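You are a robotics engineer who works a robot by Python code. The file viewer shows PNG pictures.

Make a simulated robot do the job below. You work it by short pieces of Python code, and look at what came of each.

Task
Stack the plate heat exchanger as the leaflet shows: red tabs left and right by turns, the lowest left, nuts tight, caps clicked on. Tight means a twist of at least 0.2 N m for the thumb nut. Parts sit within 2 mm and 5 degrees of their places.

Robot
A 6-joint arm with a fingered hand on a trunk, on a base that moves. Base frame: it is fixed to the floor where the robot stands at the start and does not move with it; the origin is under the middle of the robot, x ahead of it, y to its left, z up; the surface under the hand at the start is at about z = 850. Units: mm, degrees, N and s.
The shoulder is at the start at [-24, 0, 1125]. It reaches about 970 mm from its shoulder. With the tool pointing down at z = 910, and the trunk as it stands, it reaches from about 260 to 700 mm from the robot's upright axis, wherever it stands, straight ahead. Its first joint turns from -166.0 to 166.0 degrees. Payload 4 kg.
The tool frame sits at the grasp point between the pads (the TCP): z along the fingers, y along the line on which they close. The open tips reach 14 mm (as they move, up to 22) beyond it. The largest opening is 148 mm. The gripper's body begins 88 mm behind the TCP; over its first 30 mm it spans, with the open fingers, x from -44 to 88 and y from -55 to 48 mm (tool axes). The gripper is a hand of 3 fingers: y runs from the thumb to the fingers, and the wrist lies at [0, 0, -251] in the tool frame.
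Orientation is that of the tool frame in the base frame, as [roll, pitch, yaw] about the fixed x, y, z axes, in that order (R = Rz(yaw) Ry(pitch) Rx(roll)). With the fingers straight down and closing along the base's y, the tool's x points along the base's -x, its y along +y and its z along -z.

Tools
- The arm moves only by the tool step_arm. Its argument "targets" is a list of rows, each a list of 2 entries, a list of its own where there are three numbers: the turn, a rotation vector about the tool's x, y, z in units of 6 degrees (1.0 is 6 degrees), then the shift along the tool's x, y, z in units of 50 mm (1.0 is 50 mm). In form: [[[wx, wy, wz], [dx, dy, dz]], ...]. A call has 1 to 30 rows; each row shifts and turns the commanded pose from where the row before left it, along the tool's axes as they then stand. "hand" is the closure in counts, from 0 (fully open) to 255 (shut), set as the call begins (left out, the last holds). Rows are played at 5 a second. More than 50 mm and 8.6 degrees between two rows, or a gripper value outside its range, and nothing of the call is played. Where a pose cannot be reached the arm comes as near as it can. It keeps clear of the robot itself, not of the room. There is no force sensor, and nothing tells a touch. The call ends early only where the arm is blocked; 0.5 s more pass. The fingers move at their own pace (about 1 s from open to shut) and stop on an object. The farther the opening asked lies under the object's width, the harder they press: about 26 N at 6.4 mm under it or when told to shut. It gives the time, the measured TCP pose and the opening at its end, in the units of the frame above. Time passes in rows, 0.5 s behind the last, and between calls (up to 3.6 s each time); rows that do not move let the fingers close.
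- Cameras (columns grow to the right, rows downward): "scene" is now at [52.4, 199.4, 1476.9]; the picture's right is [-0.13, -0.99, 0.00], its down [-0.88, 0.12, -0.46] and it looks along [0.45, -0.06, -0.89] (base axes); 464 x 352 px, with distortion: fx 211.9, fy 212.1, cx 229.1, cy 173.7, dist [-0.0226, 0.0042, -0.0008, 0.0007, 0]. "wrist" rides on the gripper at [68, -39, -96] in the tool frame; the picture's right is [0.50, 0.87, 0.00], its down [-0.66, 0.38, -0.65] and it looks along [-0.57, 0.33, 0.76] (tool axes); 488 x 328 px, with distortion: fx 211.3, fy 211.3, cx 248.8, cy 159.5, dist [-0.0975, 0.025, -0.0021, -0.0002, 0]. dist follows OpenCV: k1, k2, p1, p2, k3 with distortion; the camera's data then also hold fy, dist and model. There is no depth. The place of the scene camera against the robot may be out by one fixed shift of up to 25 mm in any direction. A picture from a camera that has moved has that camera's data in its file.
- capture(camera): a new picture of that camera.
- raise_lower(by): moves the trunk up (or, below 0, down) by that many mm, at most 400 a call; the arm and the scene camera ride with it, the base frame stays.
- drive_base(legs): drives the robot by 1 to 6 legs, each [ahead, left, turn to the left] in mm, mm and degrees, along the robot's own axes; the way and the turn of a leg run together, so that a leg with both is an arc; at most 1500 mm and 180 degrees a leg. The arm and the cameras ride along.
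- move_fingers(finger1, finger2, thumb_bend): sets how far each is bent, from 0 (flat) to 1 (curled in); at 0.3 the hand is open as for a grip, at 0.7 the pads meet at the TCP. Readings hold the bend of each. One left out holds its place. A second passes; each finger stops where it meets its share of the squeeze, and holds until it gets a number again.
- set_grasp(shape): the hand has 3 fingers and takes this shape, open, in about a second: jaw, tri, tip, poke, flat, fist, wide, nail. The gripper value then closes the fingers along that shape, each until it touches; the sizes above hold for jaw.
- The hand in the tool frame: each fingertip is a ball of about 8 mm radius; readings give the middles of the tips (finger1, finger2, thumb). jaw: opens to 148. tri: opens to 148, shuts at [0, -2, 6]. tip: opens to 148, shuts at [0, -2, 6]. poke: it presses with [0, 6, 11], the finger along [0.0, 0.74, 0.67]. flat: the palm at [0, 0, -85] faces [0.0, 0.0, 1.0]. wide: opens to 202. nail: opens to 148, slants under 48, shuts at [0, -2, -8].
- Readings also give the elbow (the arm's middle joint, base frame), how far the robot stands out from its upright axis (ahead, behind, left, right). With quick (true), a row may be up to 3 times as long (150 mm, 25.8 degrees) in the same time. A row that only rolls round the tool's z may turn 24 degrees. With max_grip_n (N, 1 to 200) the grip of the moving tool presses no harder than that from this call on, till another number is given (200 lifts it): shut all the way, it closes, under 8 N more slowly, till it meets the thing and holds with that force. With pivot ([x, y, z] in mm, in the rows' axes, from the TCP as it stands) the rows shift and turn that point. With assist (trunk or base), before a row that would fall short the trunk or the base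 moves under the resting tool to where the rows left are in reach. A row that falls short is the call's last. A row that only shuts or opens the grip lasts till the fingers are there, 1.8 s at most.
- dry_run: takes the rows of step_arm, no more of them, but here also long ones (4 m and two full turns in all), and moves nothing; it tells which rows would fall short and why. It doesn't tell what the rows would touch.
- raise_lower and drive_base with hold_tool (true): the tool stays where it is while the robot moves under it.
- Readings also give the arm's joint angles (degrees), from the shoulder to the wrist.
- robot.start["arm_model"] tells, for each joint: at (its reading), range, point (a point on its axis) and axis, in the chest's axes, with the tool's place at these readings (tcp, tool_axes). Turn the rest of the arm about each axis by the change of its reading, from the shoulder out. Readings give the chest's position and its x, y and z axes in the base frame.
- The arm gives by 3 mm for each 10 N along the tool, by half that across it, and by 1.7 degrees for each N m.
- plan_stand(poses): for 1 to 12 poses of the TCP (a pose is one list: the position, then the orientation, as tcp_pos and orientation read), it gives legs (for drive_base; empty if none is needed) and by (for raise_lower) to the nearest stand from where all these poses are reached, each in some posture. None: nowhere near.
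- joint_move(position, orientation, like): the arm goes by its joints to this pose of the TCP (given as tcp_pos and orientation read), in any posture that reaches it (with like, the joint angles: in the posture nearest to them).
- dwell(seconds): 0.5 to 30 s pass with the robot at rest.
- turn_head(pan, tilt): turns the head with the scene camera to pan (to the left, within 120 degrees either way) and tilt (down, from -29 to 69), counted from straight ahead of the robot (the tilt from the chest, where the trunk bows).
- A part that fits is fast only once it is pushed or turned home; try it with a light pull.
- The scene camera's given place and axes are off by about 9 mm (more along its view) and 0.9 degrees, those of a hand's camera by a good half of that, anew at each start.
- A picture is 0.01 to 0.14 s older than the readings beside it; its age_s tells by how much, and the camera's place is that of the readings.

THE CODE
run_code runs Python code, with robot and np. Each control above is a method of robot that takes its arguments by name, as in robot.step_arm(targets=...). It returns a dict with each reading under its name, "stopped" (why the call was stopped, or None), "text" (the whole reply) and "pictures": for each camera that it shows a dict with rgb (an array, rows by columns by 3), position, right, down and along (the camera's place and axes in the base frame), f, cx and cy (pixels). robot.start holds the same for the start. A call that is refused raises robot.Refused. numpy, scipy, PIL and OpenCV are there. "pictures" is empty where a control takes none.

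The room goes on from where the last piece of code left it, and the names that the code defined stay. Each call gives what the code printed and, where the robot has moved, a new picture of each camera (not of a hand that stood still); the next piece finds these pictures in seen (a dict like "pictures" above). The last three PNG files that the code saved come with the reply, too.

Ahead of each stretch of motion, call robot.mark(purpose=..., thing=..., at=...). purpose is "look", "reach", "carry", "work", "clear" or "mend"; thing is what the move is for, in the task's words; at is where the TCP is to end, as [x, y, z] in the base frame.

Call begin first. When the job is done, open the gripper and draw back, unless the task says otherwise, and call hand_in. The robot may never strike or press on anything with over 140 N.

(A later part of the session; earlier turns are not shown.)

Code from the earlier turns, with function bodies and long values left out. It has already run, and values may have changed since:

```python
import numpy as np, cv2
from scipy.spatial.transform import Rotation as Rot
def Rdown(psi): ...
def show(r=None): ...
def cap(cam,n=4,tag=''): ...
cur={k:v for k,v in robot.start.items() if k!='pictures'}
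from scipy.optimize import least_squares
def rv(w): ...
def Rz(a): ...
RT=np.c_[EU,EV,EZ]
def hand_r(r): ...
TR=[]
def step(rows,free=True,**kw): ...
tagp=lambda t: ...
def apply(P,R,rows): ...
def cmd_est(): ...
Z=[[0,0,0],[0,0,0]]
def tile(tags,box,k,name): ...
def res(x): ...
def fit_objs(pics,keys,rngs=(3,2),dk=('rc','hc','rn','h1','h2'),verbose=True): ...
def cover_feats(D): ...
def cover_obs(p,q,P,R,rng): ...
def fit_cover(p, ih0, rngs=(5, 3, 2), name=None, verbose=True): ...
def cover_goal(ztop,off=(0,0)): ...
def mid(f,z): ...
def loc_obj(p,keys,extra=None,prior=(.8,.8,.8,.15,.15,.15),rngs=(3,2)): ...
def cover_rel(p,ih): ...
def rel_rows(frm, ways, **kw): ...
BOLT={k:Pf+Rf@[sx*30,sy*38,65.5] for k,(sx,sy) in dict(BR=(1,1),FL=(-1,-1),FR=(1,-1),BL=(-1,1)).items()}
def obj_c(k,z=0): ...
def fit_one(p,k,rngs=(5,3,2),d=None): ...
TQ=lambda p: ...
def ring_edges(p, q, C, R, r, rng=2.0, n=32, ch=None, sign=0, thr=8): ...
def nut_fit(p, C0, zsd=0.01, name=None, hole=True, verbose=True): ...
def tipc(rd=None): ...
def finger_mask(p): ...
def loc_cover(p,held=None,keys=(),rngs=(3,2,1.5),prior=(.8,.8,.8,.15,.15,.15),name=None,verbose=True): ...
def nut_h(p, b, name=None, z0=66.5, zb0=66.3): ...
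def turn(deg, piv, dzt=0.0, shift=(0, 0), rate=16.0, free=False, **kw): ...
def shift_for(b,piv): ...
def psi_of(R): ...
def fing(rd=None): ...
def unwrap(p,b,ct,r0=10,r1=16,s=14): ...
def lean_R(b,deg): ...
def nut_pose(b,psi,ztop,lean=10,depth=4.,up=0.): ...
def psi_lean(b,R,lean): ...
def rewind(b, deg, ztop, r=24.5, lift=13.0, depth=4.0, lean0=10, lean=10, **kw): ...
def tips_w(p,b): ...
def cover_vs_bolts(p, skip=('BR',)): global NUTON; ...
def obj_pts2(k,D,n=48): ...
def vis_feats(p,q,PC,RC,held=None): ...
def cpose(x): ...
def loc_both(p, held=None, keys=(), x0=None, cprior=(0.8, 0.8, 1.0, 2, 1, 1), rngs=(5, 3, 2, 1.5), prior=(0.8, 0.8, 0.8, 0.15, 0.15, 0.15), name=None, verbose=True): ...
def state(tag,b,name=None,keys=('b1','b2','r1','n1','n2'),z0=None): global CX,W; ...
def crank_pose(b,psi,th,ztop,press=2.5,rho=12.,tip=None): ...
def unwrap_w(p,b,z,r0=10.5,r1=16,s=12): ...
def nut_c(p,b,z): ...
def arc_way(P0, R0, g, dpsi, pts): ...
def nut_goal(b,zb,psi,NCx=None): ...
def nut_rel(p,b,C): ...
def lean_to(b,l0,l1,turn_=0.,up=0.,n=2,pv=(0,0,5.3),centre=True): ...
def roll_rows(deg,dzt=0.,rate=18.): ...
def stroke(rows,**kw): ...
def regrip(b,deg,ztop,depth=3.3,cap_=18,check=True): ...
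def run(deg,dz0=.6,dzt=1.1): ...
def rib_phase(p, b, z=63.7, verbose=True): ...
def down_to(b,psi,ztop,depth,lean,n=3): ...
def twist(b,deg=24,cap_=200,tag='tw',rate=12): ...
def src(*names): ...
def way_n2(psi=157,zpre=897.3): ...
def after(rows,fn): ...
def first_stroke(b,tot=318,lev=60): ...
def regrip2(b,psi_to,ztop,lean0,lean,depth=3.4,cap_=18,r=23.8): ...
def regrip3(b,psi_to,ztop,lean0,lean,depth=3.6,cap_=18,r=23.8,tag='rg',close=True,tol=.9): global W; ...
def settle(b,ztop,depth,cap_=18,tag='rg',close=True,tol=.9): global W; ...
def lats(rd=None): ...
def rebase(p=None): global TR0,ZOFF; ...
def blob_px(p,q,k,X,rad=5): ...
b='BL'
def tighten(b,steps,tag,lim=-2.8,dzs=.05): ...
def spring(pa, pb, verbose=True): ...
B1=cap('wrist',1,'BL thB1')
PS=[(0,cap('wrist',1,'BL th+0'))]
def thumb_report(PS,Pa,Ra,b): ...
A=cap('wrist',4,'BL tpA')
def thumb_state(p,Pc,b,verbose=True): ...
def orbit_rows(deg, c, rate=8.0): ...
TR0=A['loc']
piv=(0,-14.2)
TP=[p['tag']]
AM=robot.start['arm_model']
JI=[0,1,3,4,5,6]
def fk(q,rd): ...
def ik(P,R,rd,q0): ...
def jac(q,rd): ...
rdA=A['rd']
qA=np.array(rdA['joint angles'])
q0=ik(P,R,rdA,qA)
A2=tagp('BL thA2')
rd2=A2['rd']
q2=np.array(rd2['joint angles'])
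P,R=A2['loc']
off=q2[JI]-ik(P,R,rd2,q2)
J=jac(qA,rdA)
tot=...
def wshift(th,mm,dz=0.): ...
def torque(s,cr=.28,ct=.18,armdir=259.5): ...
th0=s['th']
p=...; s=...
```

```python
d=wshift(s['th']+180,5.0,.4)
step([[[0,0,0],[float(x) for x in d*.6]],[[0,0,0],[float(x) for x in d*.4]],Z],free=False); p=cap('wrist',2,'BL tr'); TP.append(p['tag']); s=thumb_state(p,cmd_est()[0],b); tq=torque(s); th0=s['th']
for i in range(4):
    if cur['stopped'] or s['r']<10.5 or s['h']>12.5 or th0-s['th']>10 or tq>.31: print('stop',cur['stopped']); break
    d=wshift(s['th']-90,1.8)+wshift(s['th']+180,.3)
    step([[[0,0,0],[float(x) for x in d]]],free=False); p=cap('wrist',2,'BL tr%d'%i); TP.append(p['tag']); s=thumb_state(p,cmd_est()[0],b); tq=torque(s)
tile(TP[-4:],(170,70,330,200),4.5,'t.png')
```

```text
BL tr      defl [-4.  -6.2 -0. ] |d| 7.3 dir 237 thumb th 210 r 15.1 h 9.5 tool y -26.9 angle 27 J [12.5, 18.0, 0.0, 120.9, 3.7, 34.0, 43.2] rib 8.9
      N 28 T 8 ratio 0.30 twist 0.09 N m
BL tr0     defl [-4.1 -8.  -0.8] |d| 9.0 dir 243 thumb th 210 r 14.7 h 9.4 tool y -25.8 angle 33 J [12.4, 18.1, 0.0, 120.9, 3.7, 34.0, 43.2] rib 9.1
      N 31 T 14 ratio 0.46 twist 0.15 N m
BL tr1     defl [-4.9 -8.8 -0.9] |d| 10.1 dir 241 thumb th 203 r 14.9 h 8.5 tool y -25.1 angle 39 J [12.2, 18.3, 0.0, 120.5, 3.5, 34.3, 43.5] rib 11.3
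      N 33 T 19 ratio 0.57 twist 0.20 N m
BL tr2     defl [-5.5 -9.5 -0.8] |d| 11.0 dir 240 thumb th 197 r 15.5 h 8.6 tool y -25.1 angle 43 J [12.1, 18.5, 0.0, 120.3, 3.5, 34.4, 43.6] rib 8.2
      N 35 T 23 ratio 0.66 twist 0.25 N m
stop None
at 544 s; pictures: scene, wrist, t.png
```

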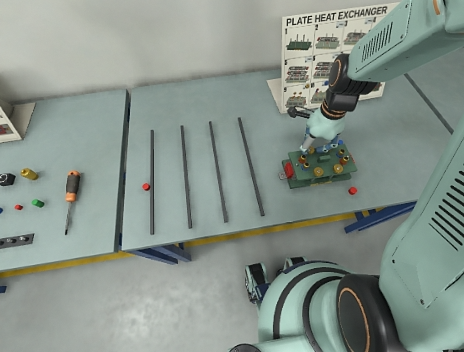

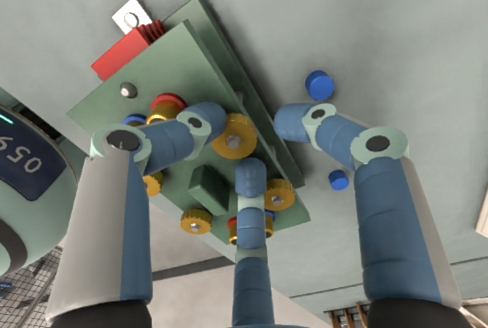

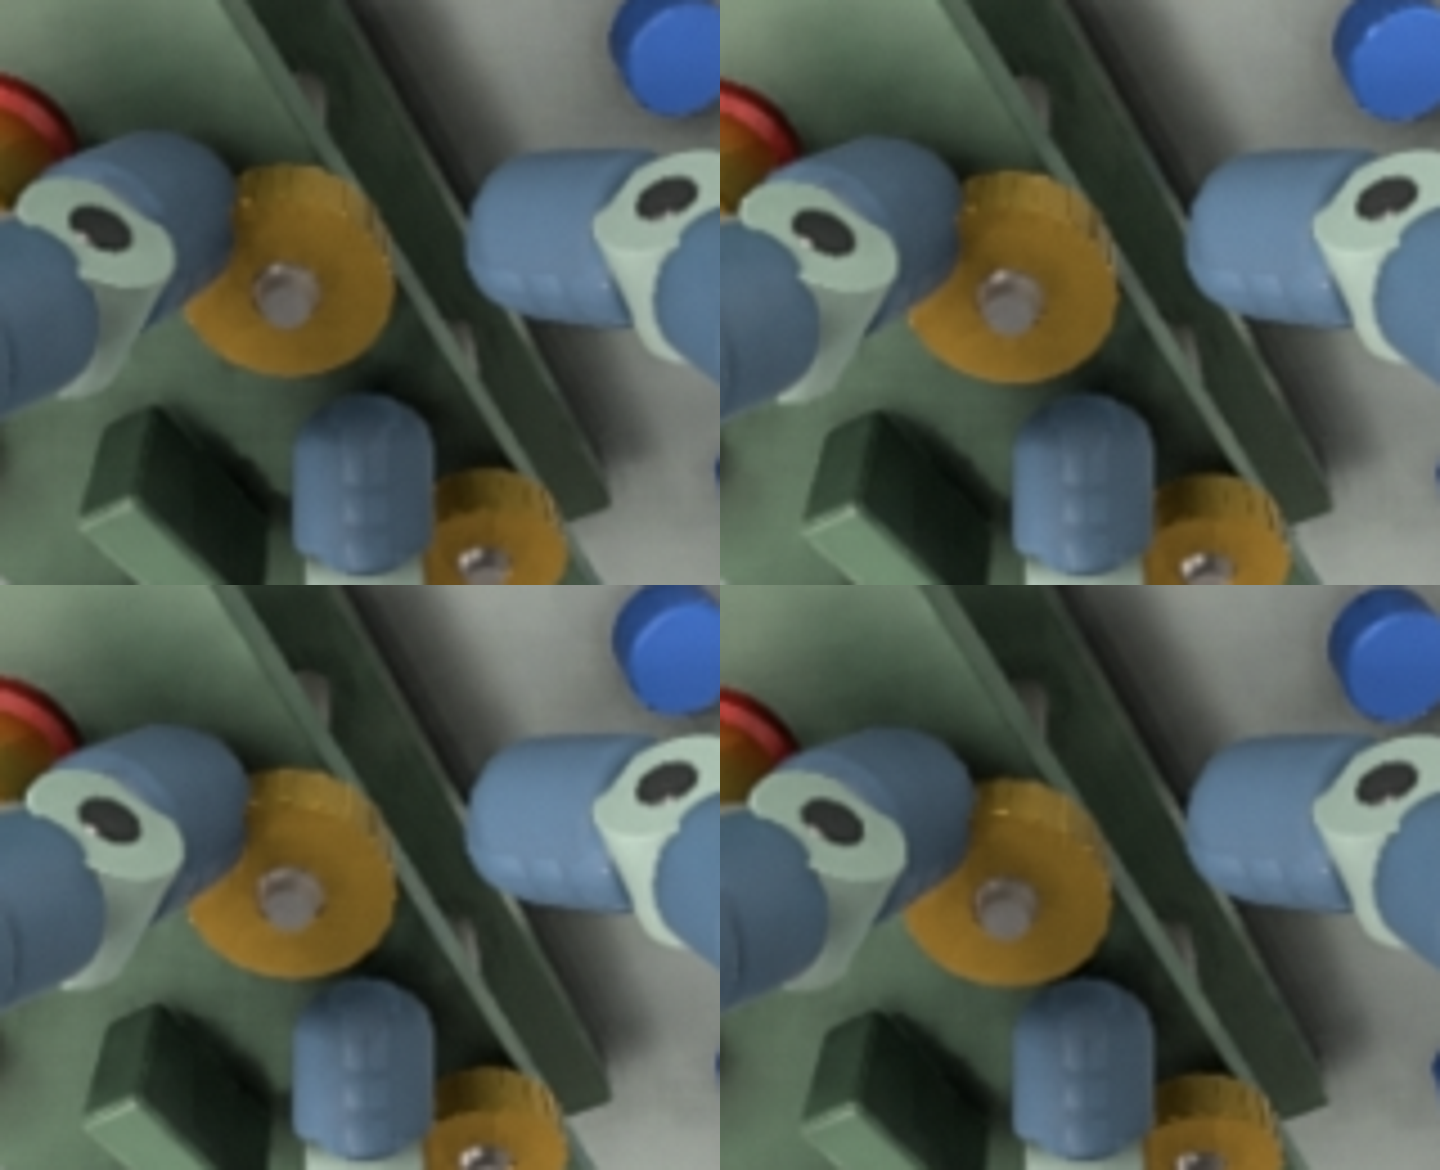

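```python
ARMDIR={k:(np.degrees(np.arctan2(*(RT.T@(BOLT[k]-np.array(cur['chest position'])))[1::-1]))+180)%360 for k in BOLT}; print(ARMDIR)
def e2(a): return np.array([np.cos(np.radians(a)),np.sin(np.radians(a))])
def comp(b,cr=.28,ct=.18):
    er=e2(ARMDIR[b]); et=e2(ARMDIR[b]+90); return cr*np.outer(er,er)+ct*np.outer(et,et)
def force_step(b,s,N,Tt,dz=0.,gain=1.):
    # shift of the aim that takes the present force to (N,T) at the present contact
    F=N*e2(s['th'])+Tt*e2(s['th']+90); x=-(comp(b)@F-s['d'][:2])*gain; R=cmd_est()[1]; return R.T@(RT@np.r_[x,dz])/50
for i,(N_,T_,dz) in enumerate([(45,24,1.0),(49,32,.2)]):
    d=force_step(b,s,N_,T_,dz); print('shift',(d*50).round(1))
    step([[[0,0,0],[float(x) for x in d/2]]]*2+[Z],free=False); p=cap('wrist',2,'BL ts%d'%i); TP.append(p['tag']); s=thumb_state(p,cmd_est()[0],b); tq=torque(s)
    if cur['stopped'] or s['r']<10.5 or s['h']>12.5 or tq>.31 or s['th']<180: print('stop',cur['stopped']); break
tile(TP[-4:],(170,70,330,200),4.5,'t.png')
```

```text
{'BR': np.float64(252.0154082359786), 'FL': np.float64(257.16697041883316), 'FR': np.float64(248.4235568476659), 'BL': np.float64(259.4448392803168)}
shift [ 0.1  2.1 -1. ]
BL ts0     defl [ -6.8 -10.2  -1.4] |d| 12.2 dir 236 thumb th 196 r 14.9 h 9.1 tool y -25.1 angle 40 J [12.2, 18.6, 0.0, 120.0, 3.6, 34.8, 43.5] rib 10.0
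      N 42 T 24 ratio 0.57 twist 0.25 N m
shift [ 1.8  2.3 -0.2]
BL ts1     defl [ -7.2 -12.2  -1.8] |d| 14.1 dir 239 thumb th 199 r 15.4 h 10.1 tool y -26.7 angle 40 J [12.3, 18.8, 0.0, 119.6, 3.7, 35.1, 43.2] rib 6.4
      N 47 T 28 ratio 0.58 twist 0.30 N m
at 546 s; pictures: scene, wrist, t.png
```

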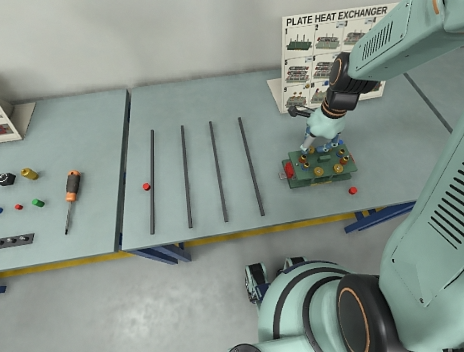

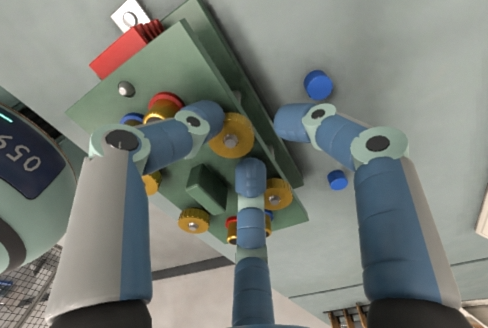

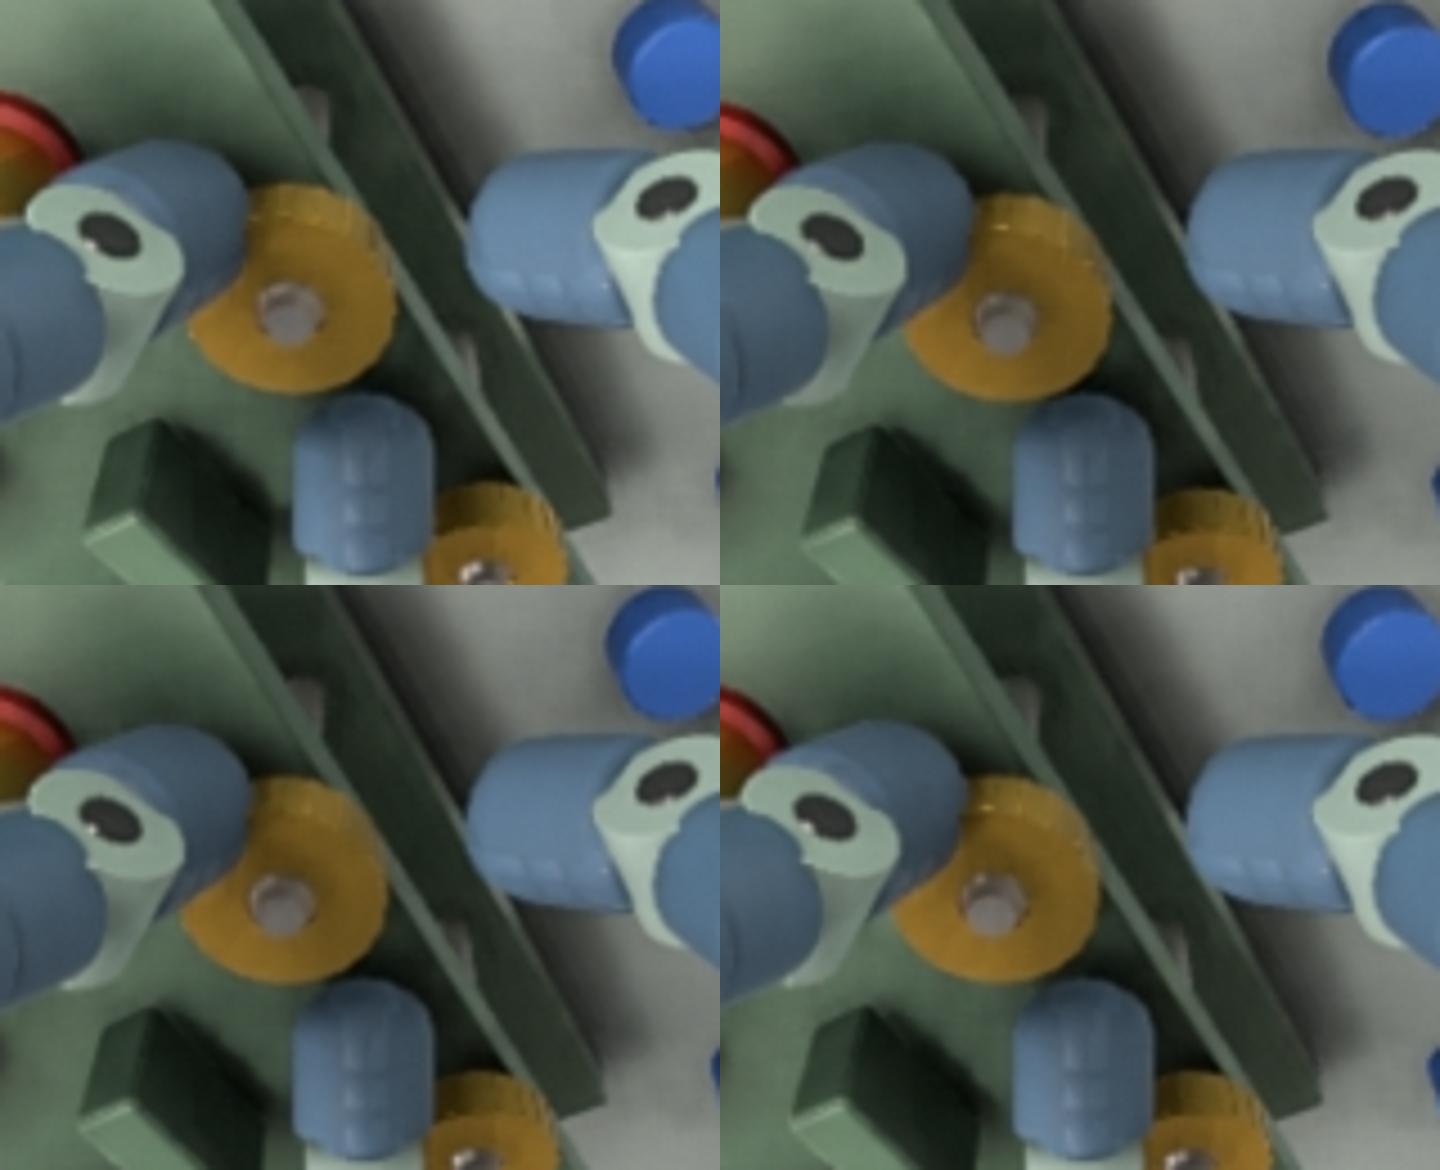

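```python
d=wshift(s['th']-90,1.4)
step([[[0,0,0],[float(x) for x in d]]],free=False); p=cap('wrist',2,'BL ts2'); TP.append(p['tag']); s=thumb_state(p,cmd_est()[0],b); tq=torque(s)
def unload_rows(s,extra=3.,n=3):
    x=s['d'][:2]+extra*e2(s['th']); R=cmd_est()[1]; d=R.T@(RT@np.r_[x,0])/50
    return [[[0,0,0],[float(v) for v in d*w]] for w in (.3,.4,.3)]
robot.mark(purpose='clear',thing='thumb nut',at=[float(x) for x in cmd_est()[0]+RT@np.r_[s['d'][:2],0]])
step(unload_rows(s,4.),free=False); p=cap('wrist',3,'BL unl'); s2=thumb_state(p,cmd_est()[0],b); torque(s2); print(cur['fingertips'],cur['chest position']); tips_w(p,b); nut_h(p,b,z0=66.)
```

```text
BL ts2     defl [ -6.9 -12.7  -1.8] |d| 14.5 dir 241 thumb th 197 r 15.3 h 10.1 tool y -26.7 angle 45 J [12.2, 18.9, 0.0, 119.4, 3.7, 35.2, 43.3] rib 5.2
      N 45 T 32 ratio 0.73 twist 0.35 N m
BL unl     defl [-4.2 -5.9 -3. ] |d| 7.3 dir 234 thumb th 199 r 14.5 h 12.3 tool y -15.6 angle 35 J [11.1, 17.5, 0.0, 122.1, 3.2, 33.1, 45.1] rib 9.0
      N 27 T 12 ratio 0.44 twist 0.12 N m
[[19.5, 11.9, 6.1], [-19.4, 11.1, 5.5], [0.4, -15.6, 2.6]] [56.2, -129.7, 1129.8]
BL unl [('F1', 89, 25.6, 8.8), ('F2', 337, 21.1, 9.3), ('T', 199, 14.5, 12.3)] read z 928.8 loc z 929.0
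BL unl nut top 63.41 lat -0.03 r 4.42 13.24 | bolt end 66.71 lat 0.06 r 2.97 | nut-bolt -3.30 26 20 20
   nut top in tool [-2.42 -1.43  1.36]
at 547 s; pictures: scene, wrist
```

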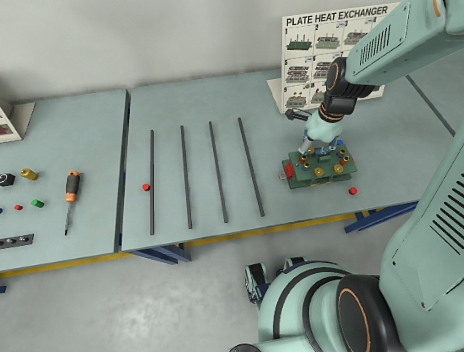

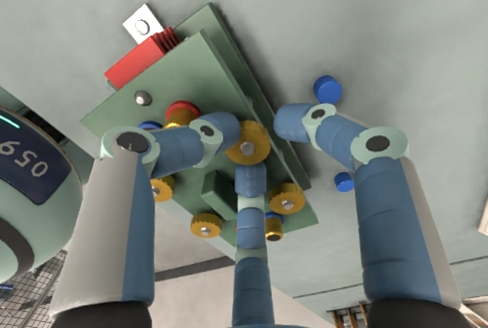

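```python
P0,R0=cmd_est(); ps=psi_of(R0); b='BR'; g=(np.r_[BOLT[b][:2],929.3],Rdown(57))
P1=P0+RT@[-2.5,-5,0]
pre=[(P0+(P1-P0)*.6+[0,0,1],R0),(P1+[0,0,9],R0),(P1+[0,0,20],Rz(3)@R0)]
ways=pre+arc_way(P1,R0,g,57-ps,[(.06,958,.13),(.2,961,.235),(.36,962,.34),(.52,962,.445),(.68,962,.55),(.82,961,.655),(.93,959,.76),(.99,956,.865),(1,951,.96),(1,944,1)])
rows=rel_rows((P0,R0),ways); print([round(float(np.linalg.norm(r[0])*6),1) for r in rows])
robot.mark(purpose='reach',thing='thumb nut',at=[float(x) for x in g[0]])
step(rows,free=False,hand=hand_r(24.6)); show(); fing()
W=cap('wrist',4,'above BR'); loc_both(W,keys=['b1','b2','r1'],name='o.png',cprior=(.6,.6,.6,.6,.4,.3)); tips_w(W,b)
for k in BOLT:
    try: print(k,end=' '); nut_h(W,k,z0=65.)
    except Exception as e: print('-')
print((RT.T@(W['loc'][0]-cmd_est()[0])).round(2))
```

```text
[0.0, 0.0, 3.0, 7.3, 8.3, 8.3, 8.3, 8.3, 8.3, 8.3, 8.3, 7.5, 3.2]
t 550.5 stopped None tcp [484.0, 16.5, 943.6] uvz [185.1 -59.3 943.6] ori [179.9, 0.1, 146.9] w 31.6 jaw bend [0.61, 0.61, 0.61] 
 tips [[20.5, 12.3, 6.1], [-21.7, 11.7, 5.8], [0.0, -24.2, 6.3]] 
 q [19.4, 17.1, 0.0, 119.7, 4.4, 36.1, -43.3] base [100.6, -98.8, 36.7] chest [56.9, -129.7, 1130.1]
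  r [23.9 24.6 24.2] lat [0.4 0.7 0. ] centre [-0.43  0.05  6.07 24.25] lead deg [0. 1. 1.]
above BR d [ 0.05 -0.37 -0.11  0.19  0.05 -0.06] cover [ 0.62 -0.76 49.64  0.    0.06  0.08] sd [0.28 0.19 0.36 0.27 0.21 0.15] top at bolts {'BR': 49.6, 'FL': 49.7, 'FR': 49.6, 'BL': 49.7} 39 39 ['b2', 'r1']
above BR [('F1', 171, 22.5, 23.7), ('F2', 43, 24.4, 23.9), ('T', 291, 26.0, 23.3)] read z 943.6 loc z 943.8
BR above BR nut top 63.36 lat 0.19 r 4.44 13.11 | bolt end 66.54 lat 0.29 r 2.98 | nut-bolt -3.18 30 35 32
   nut top in tool [ 0.67  1.87 16.21]
FL above BR nut top 65.00 lat 0.00 r 4.40 13.10 | bolt end 66.30 lat 0.00 r 3.00 | nut-bolt -1.30 0 0 0
   nut top in tool [ 82.35 -50.12  14.51]
FR above BR nut top 63.28 lat -0.07 r 4.49 13.15 | bolt end 66.36 lat -0.03 r 2.95 | nut-bolt -3.07 32 34 30
   nut top in tool [ 25.78 -70.05  16.04]
BL above BR nut top 63.79 lat 0.47 r 4.45 13.04 | bolt end 66.82 lat 0.39 r 2.98 | nut-bolt -3.04 32 38 32
   nut top in tool [57.64 21.62 15.98]
[ 1.16 -1.47 -0.25]
at 550 s; pictures: scene, wrist, o.png
```

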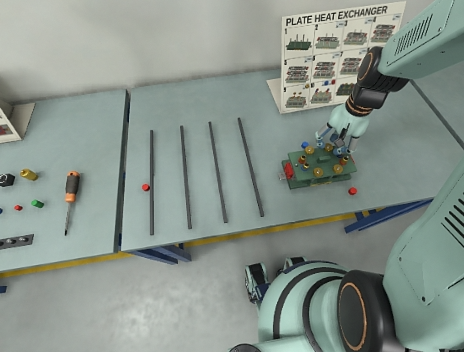

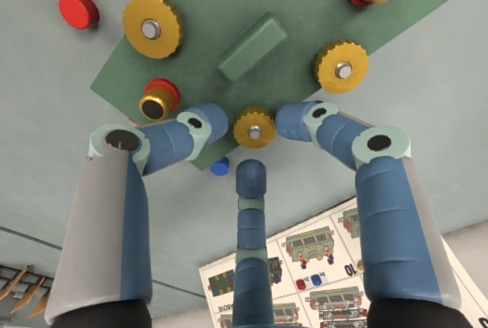

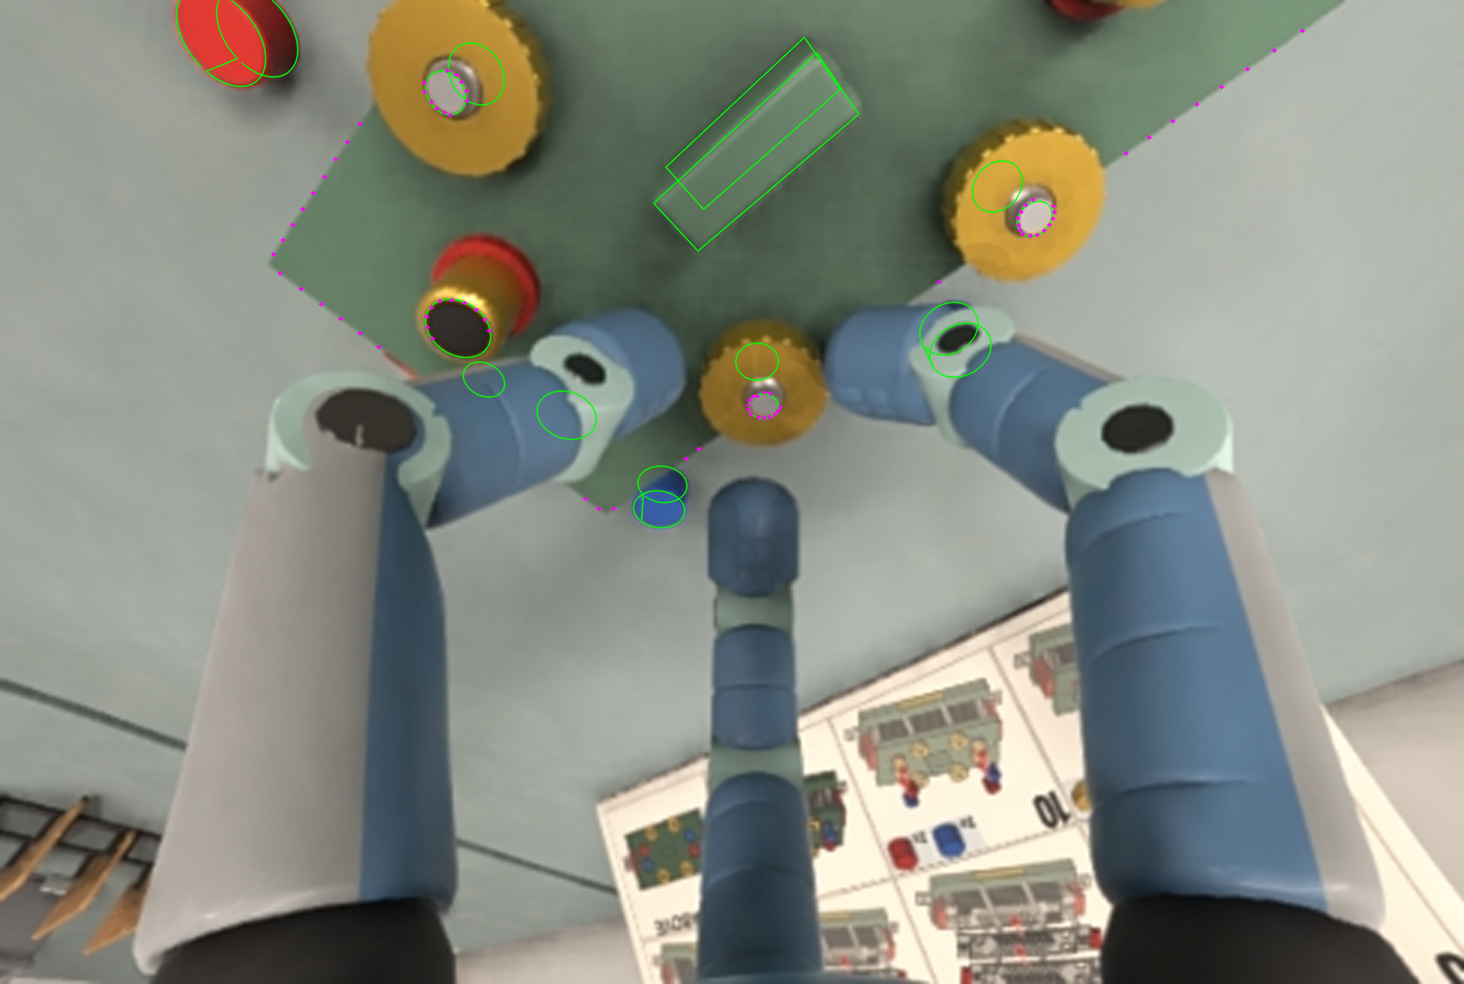

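```python
THY=-24.2; CX=np.array([.6,-.8,49.7,0,0,0.]); ZT=929.4
def tip_pose(b,xy,Tdeg,z):
    R=Rdown(Tdeg-233); P=np.r_[BOLT[b][:2],0]+RT@np.r_[xy,0]-R@[0,THY,0]; P[2]=z; return P,R
def aim(b,al,N,Tt,r=14.):
    return r*e2(al)-comp(b)@(N*e2(al)+Tt*e2(al+90))
def look(b,tag):
    global s
    p=cap('wrist',2,tag); TP.append(tag); s=thumb_state(p,cmd_est()[0],b); s['tq']=torque(s,armdir=ARMDIR[b]); s['z']=p['loc'][0][2]; s['p']=p; return s
def sweep(b,a0,a1,T0,T1,N=30,Tt=6,z=None,pre=()):
    P0,R0=cmd_est(); z=P0[2] if z is None else z; n=int(np.ceil(max(abs(a0-a1)/9,abs(T0-T1)/8.2)))
    ways=list(pre)+[tip_pose(b,aim(b,a0+(a1-a0)*f,N,Tt),T0+(T1-T0)*f,z) for f in np.arange(1,n+1)/n]
    return step(rel_rows((P0,R0),ways),free=False)
TR.clear(); TR0=W['loc']; TP=[]
ways=[tip_pose(b,21.5*e2(290),290,z) for z in (938,932,ZT)]
step(rel_rows(TR0,ways),free=False)
A=cap('wrist',4,'BR A'); loc_both(A,held=(np.array([0,-3,2.2]),15,9),keys=['b1','b2','r1']); nut_h(A,b,z0=66.); rib_phase(A,b); tips_w(A,b); print('off',(RT.T@(A['loc'][0]-cmd_est()[0])).round(2))
TR.clear(); TR0=A['loc']
robot.mark(purpose='work',thing='thumb nut',at=[float(x) for x in tip_pose(b,aim(b,200,30,6),220,ZT)[0]])
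pre=[tip_pose(b,13*e2(290),290,ZT+.3)]+[tip_pose(b,aim(b,290,33,0),290,ZT+.8)]*7
sweep(b,290,266,290,272,z=ZT+.8,pre=pre); look(b,'BR p1a');
tile(['BR A']+TP,(170,70,330,200),4.5,'t.png')
```

```text
BR A d [-0.77 -0.26  0.75  0.17  0.07  0.05] cover [ 0.83 -0.67 49.55  0.06  0.08  0.01] sd [0.36 0.25 0.46 0.28 0.28 0.19] top at bolts {'BR': 49.5, 'FL': 49.5, 'FR': 49.5, 'BL': 49.6} 32 27 ['b2', 'r1']
BR A nut top 63.49 lat 0.08 r 4.35 13.19 | bolt end 66.74 lat 0.10 r 2.94 | nut-bolt -3.25 27 30 32
   nut top in tool [-0.37 -3.21  2.14]
BR A rib phase 13.0 quality 0.94 span 90
BR A [('F1', 163, 26.1, 9.7), ('F2', 54, 26.0, 9.9), ('T', 288, 20.9, 9.4)] read z 929.3 loc z 929.8
off [-0.56  0.4   0.42]
BR p1a     defl [ 0.8 -8.8 -1.1] |d| 8.9 dir 275 thumb th 271 r 16.1 h 8.8 tool y -25.5 angle 4 J [18.0, 20.5, 0.0, 117.0, 2.8, 36.2, -23.1] rib 7.6
      N 34 T 9 ratio 0.26 twist 0.10 N m
at 554 s; pictures: scene, wrist, t.png
```

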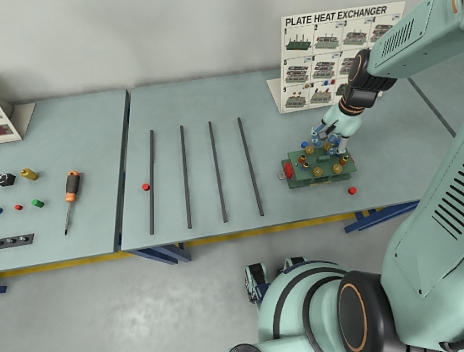

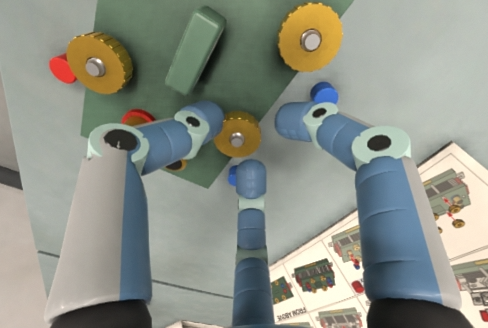

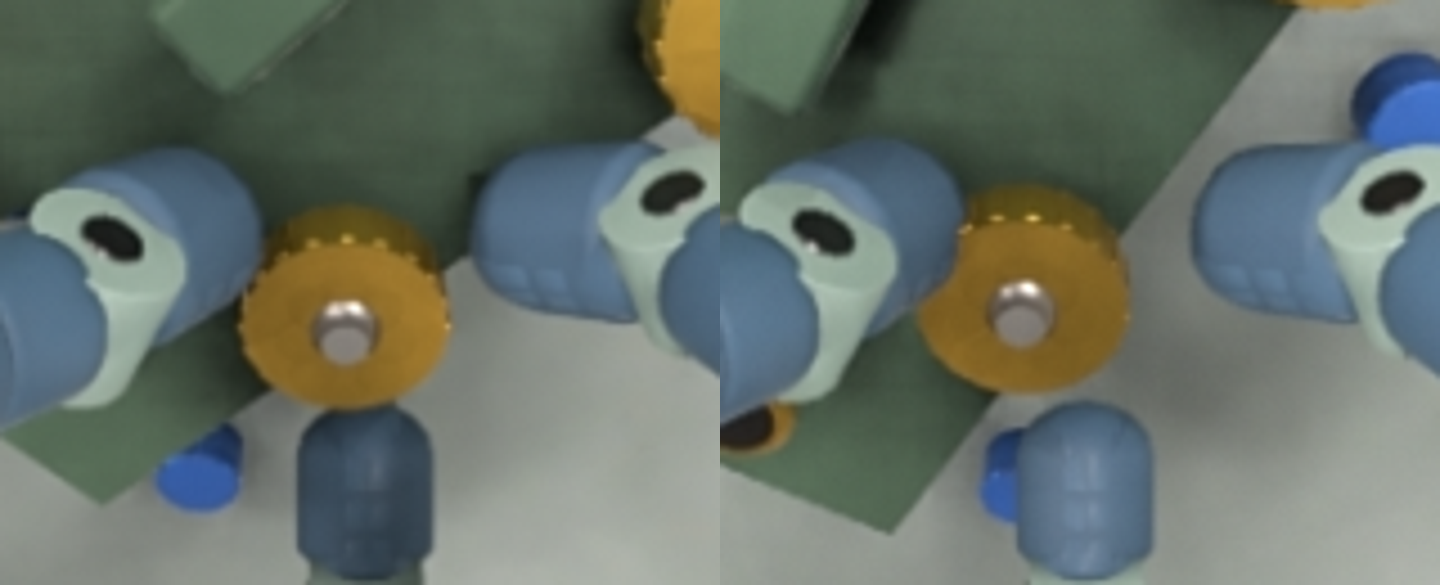

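```python
sweep(b,266,248,272,256,z=ZT+1.4); look(b,'BR p1b')
if s['tq']<.2:
    sweep(b,248,230,256,240); look(b,'BR p1c')
if s['tq']<.2:
    sweep(b,230,212,240,224); look(b,'BR p1d')
tile(TP[-4:],(170,70,330,200),4.5,'t.png')
```

```text
BR p1b     defl [ -0.5 -10.5  -1.7] |d| 10.5 dir 267 thumb th 258 r 17.0 h 9.6 tool y -25.5 angle 9 J [18.6, 20.8, 0.0, 116.6, 3.2, 36.7, -8.3] rib 16.5
      N 37 T 12 ratio 0.31 twist 0.13 N m
BR p1c     defl [ -1.7 -10.9  -1.8] |d| 11.1 dir 261 thumb th 245 r 17.1 h 9.3 tool y -25.5 angle 16 J [19.1, 20.7, 0.0, 116.8, 3.5, 36.5, 6.7] rib 8.4
      N 38 T 14 ratio 0.38 twist 0.17 N m
BR p1d     defl [ -3.7 -11.5  -1.7] |d| 12.1 dir 252 thumb th 232 r 16.7 h 9.1 tool y -24.2 angle 20 J [19.4, 20.6, 0.0, 117.1, 3.1, 36.3, 22.7] rib 1.3
      N 41 T 15 ratio 0.36 twist 0.17 N m
at 557 s; pictures: scene, wrist, t.png
```

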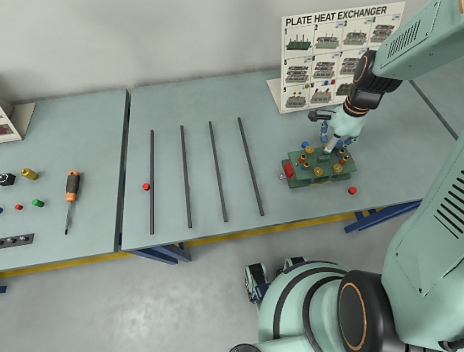

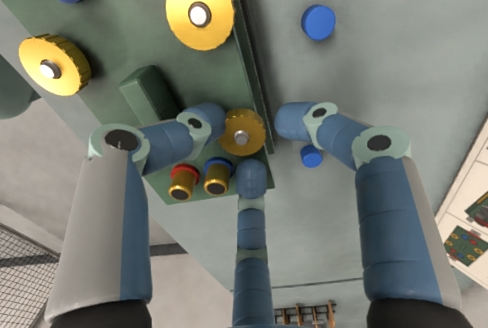

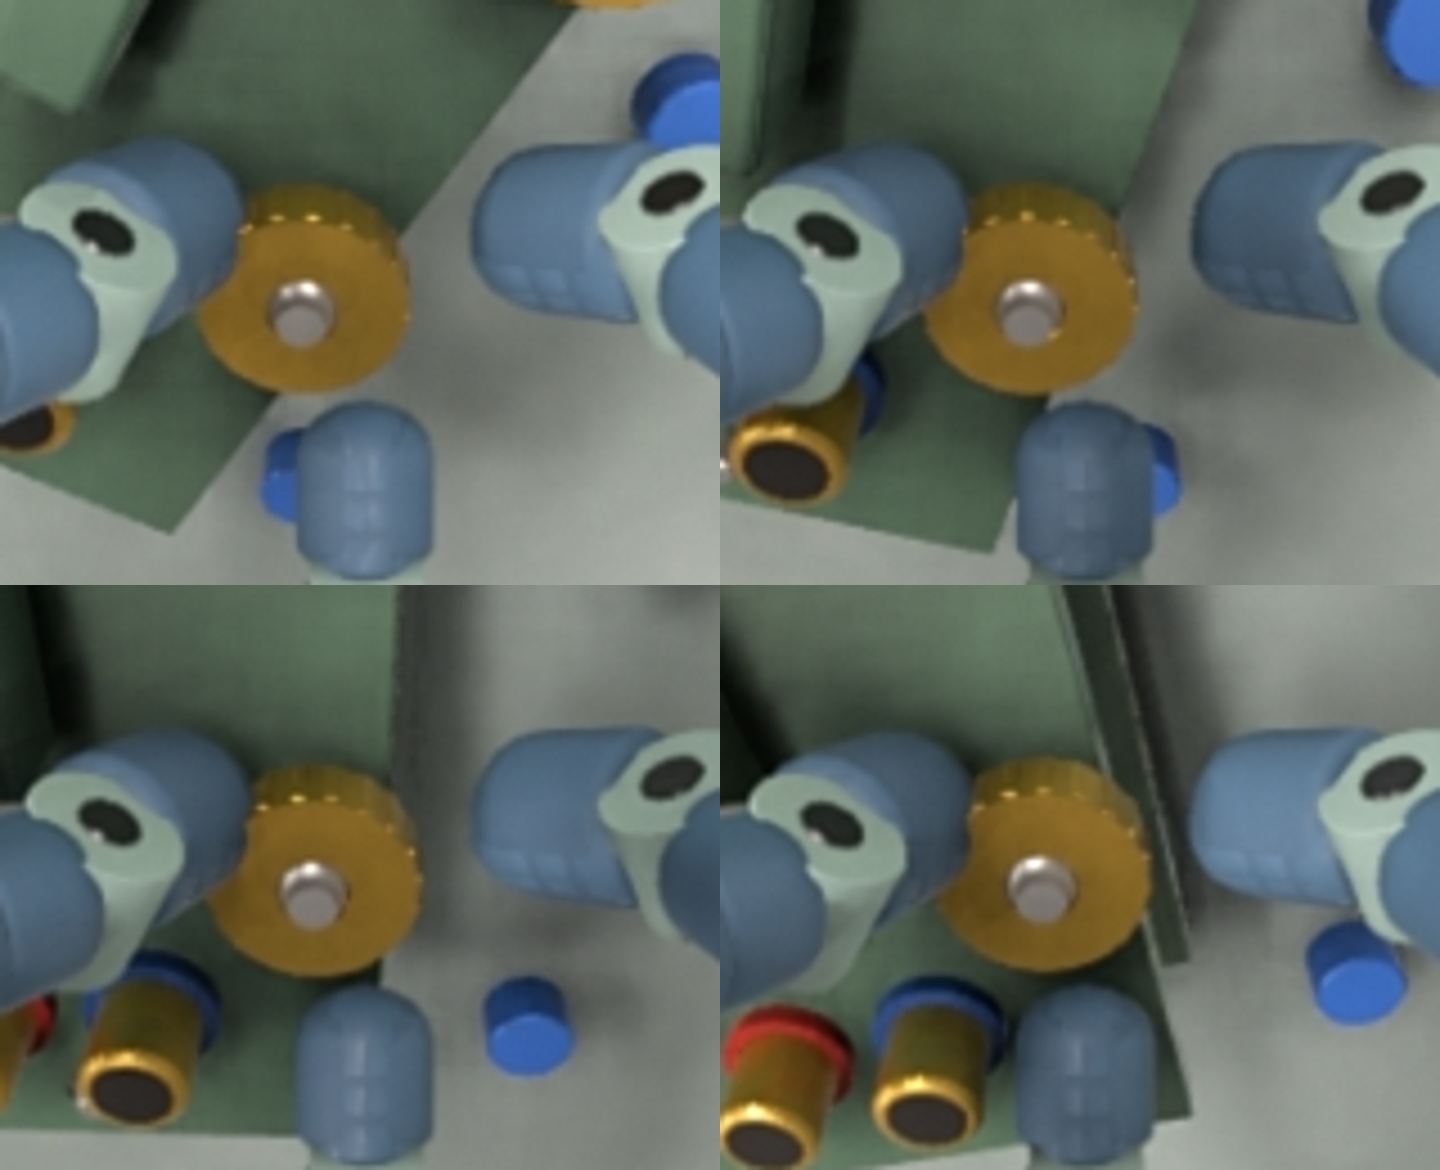

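```python
sweep(b,212,196,224,216,N=31,Tt=8); look(b,'BR p1e')
if s['tq']<.3 and s['h']<12.5:
    sweep(b,196,180,216,213,N=32,Tt=9); look(b,'BR p1f')
if s['tq']<.3 and s['h']<12.5:
    sweep(b,180,164,213,213,N=32,Tt=9); look(b,'BR p1g')
tips_w(s['p'],b)
tile(TP[-4:],(170,70,330,200),4.5,'t.png')
```

```text
BR p1e     defl [ -4.1 -12.9  -2.3] |d| 13.5 dir 252 thumb th 226 r 16.7 h 8.5 tool y -24.2 angle 26 J [19.5, 20.7, 0.0, 117.0, 3.1, 36.6, 30.7] rib 15.8
      N 43 T 21 ratio 0.50 twist 0.24 N m
BR p1f     defl [ -5.6 -12.4  -1.8] |d| 13.6 dir 246 thumb th 217 r 15.3 h 9.4 tool y -23.3 angle 29 J [19.5, 20.6, 0.0, 117.0, 3.3, 36.3, 33.5] rib 10.1
      N 44 T 21 ratio 0.48 twist 0.23 N m
BR p1g     defl [ -5.6 -13.5  -1.8] |d| 14.6 dir 248 thumb th 217 r 15.1 h 9.8 tool y -23.8 angle 30 J [19.5, 20.7, 0.0, 116.8, 3.3, 36.5, 33.5] rib 10.3
      N 46 T 24 ratio 0.52 twist 0.26 N m
BR p1g [('F1', 77, 28.9, 8.3), ('F2', 346, 30.3, 9.4), ('T', 217, 15.1, 9.8)] read z 929.9 loc z 929.0
at 559 s; pictures: scene, wrist, t.png
```

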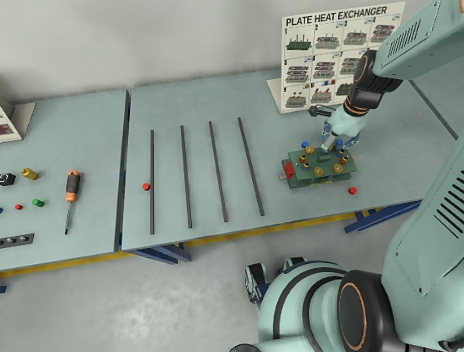

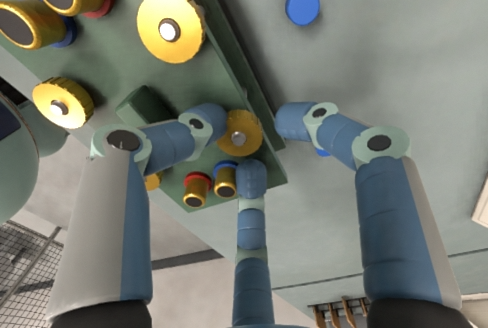

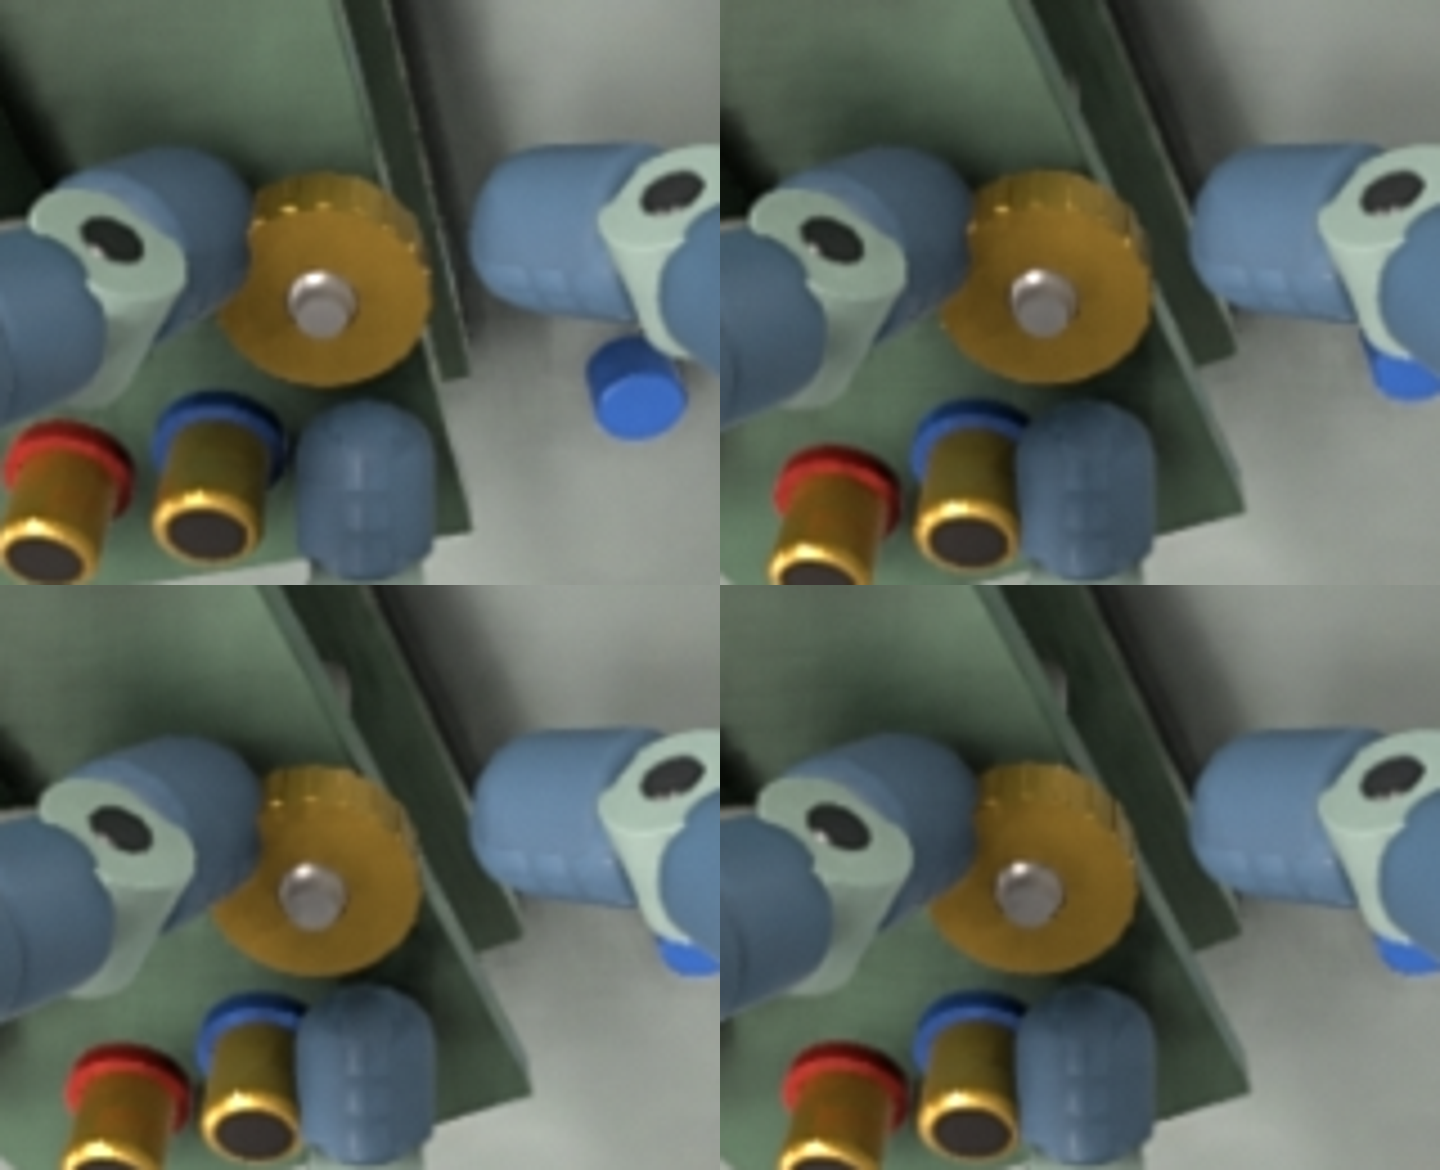

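```python
def ramp(b,tag,goal=.335,nmax=4,N=47,Tt=33):
    for i in range(nmax):
        d=force_step(b,s,N,Tt,float(np.clip(9.7-s['h'],-.6,.6))*.6); n=np.linalg.norm(d*50)
        if n>3.5: d=d*3.5/n
        step([[[0,0,0],[float(x) for x in d/2]]]*2,free=False); look(b,'%s%d'%(tag,i))
        if cur['stopped'] or s['r']<10.5 or s['h']>12.5 or s['tq']>goal or s['th']-(psi_of(cmd_est()[1])+233)%360<-35: break
ramp(b,'BR r'); tips_w(s['p'],b)
tile(TP[-4:],(170,70,330,200),4.5,'t.png')
```

```text
BR r0      defl [ -5.2 -14.5  -1.6] |d| 15.4 dir 250 thumb th 214 r 14.9 h 10.0 tool y -23.8 angle 36 J [19.4, 20.8, 0.0, 116.6, 3.2, 36.7, 33.6] rib 9.3
      N 45 T 32 ratio 0.70 twist 0.33 N m
BR r1      defl [-7.5 -6.5 -3.3] |d| 10.0 dir 221 thumb th 178 r 15.6 h 7.7 tool y -24.6 angle 43 J [19.2, 21.0, 0.0, 116.3, 3.4, 36.7, 33.7] rib 2.4
      N 36 T 21 ratio 0.59 twist 0.23 N m
BR r2      defl [-10.4  -5.8  -1.7] |d| 11.9 dir 209 thumb th 165 r 16.4 h 8.6 tool y -24.0 angle 44 J [19.1, 21.5, 0.0, 115.1, 4.2, 37.1, 34.3] rib 15.4
      N 47 T 29 ratio 0.61 twist 0.32 N m
BR r2 [('F1', 85, 41.4, 8.7), ('F2', 12, 26.5, 9.4), ('T', 165, 16.4, 8.6)] read z 929.3 loc z 929.1
at 561 s; pictures: scene, wrist, t.png
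```

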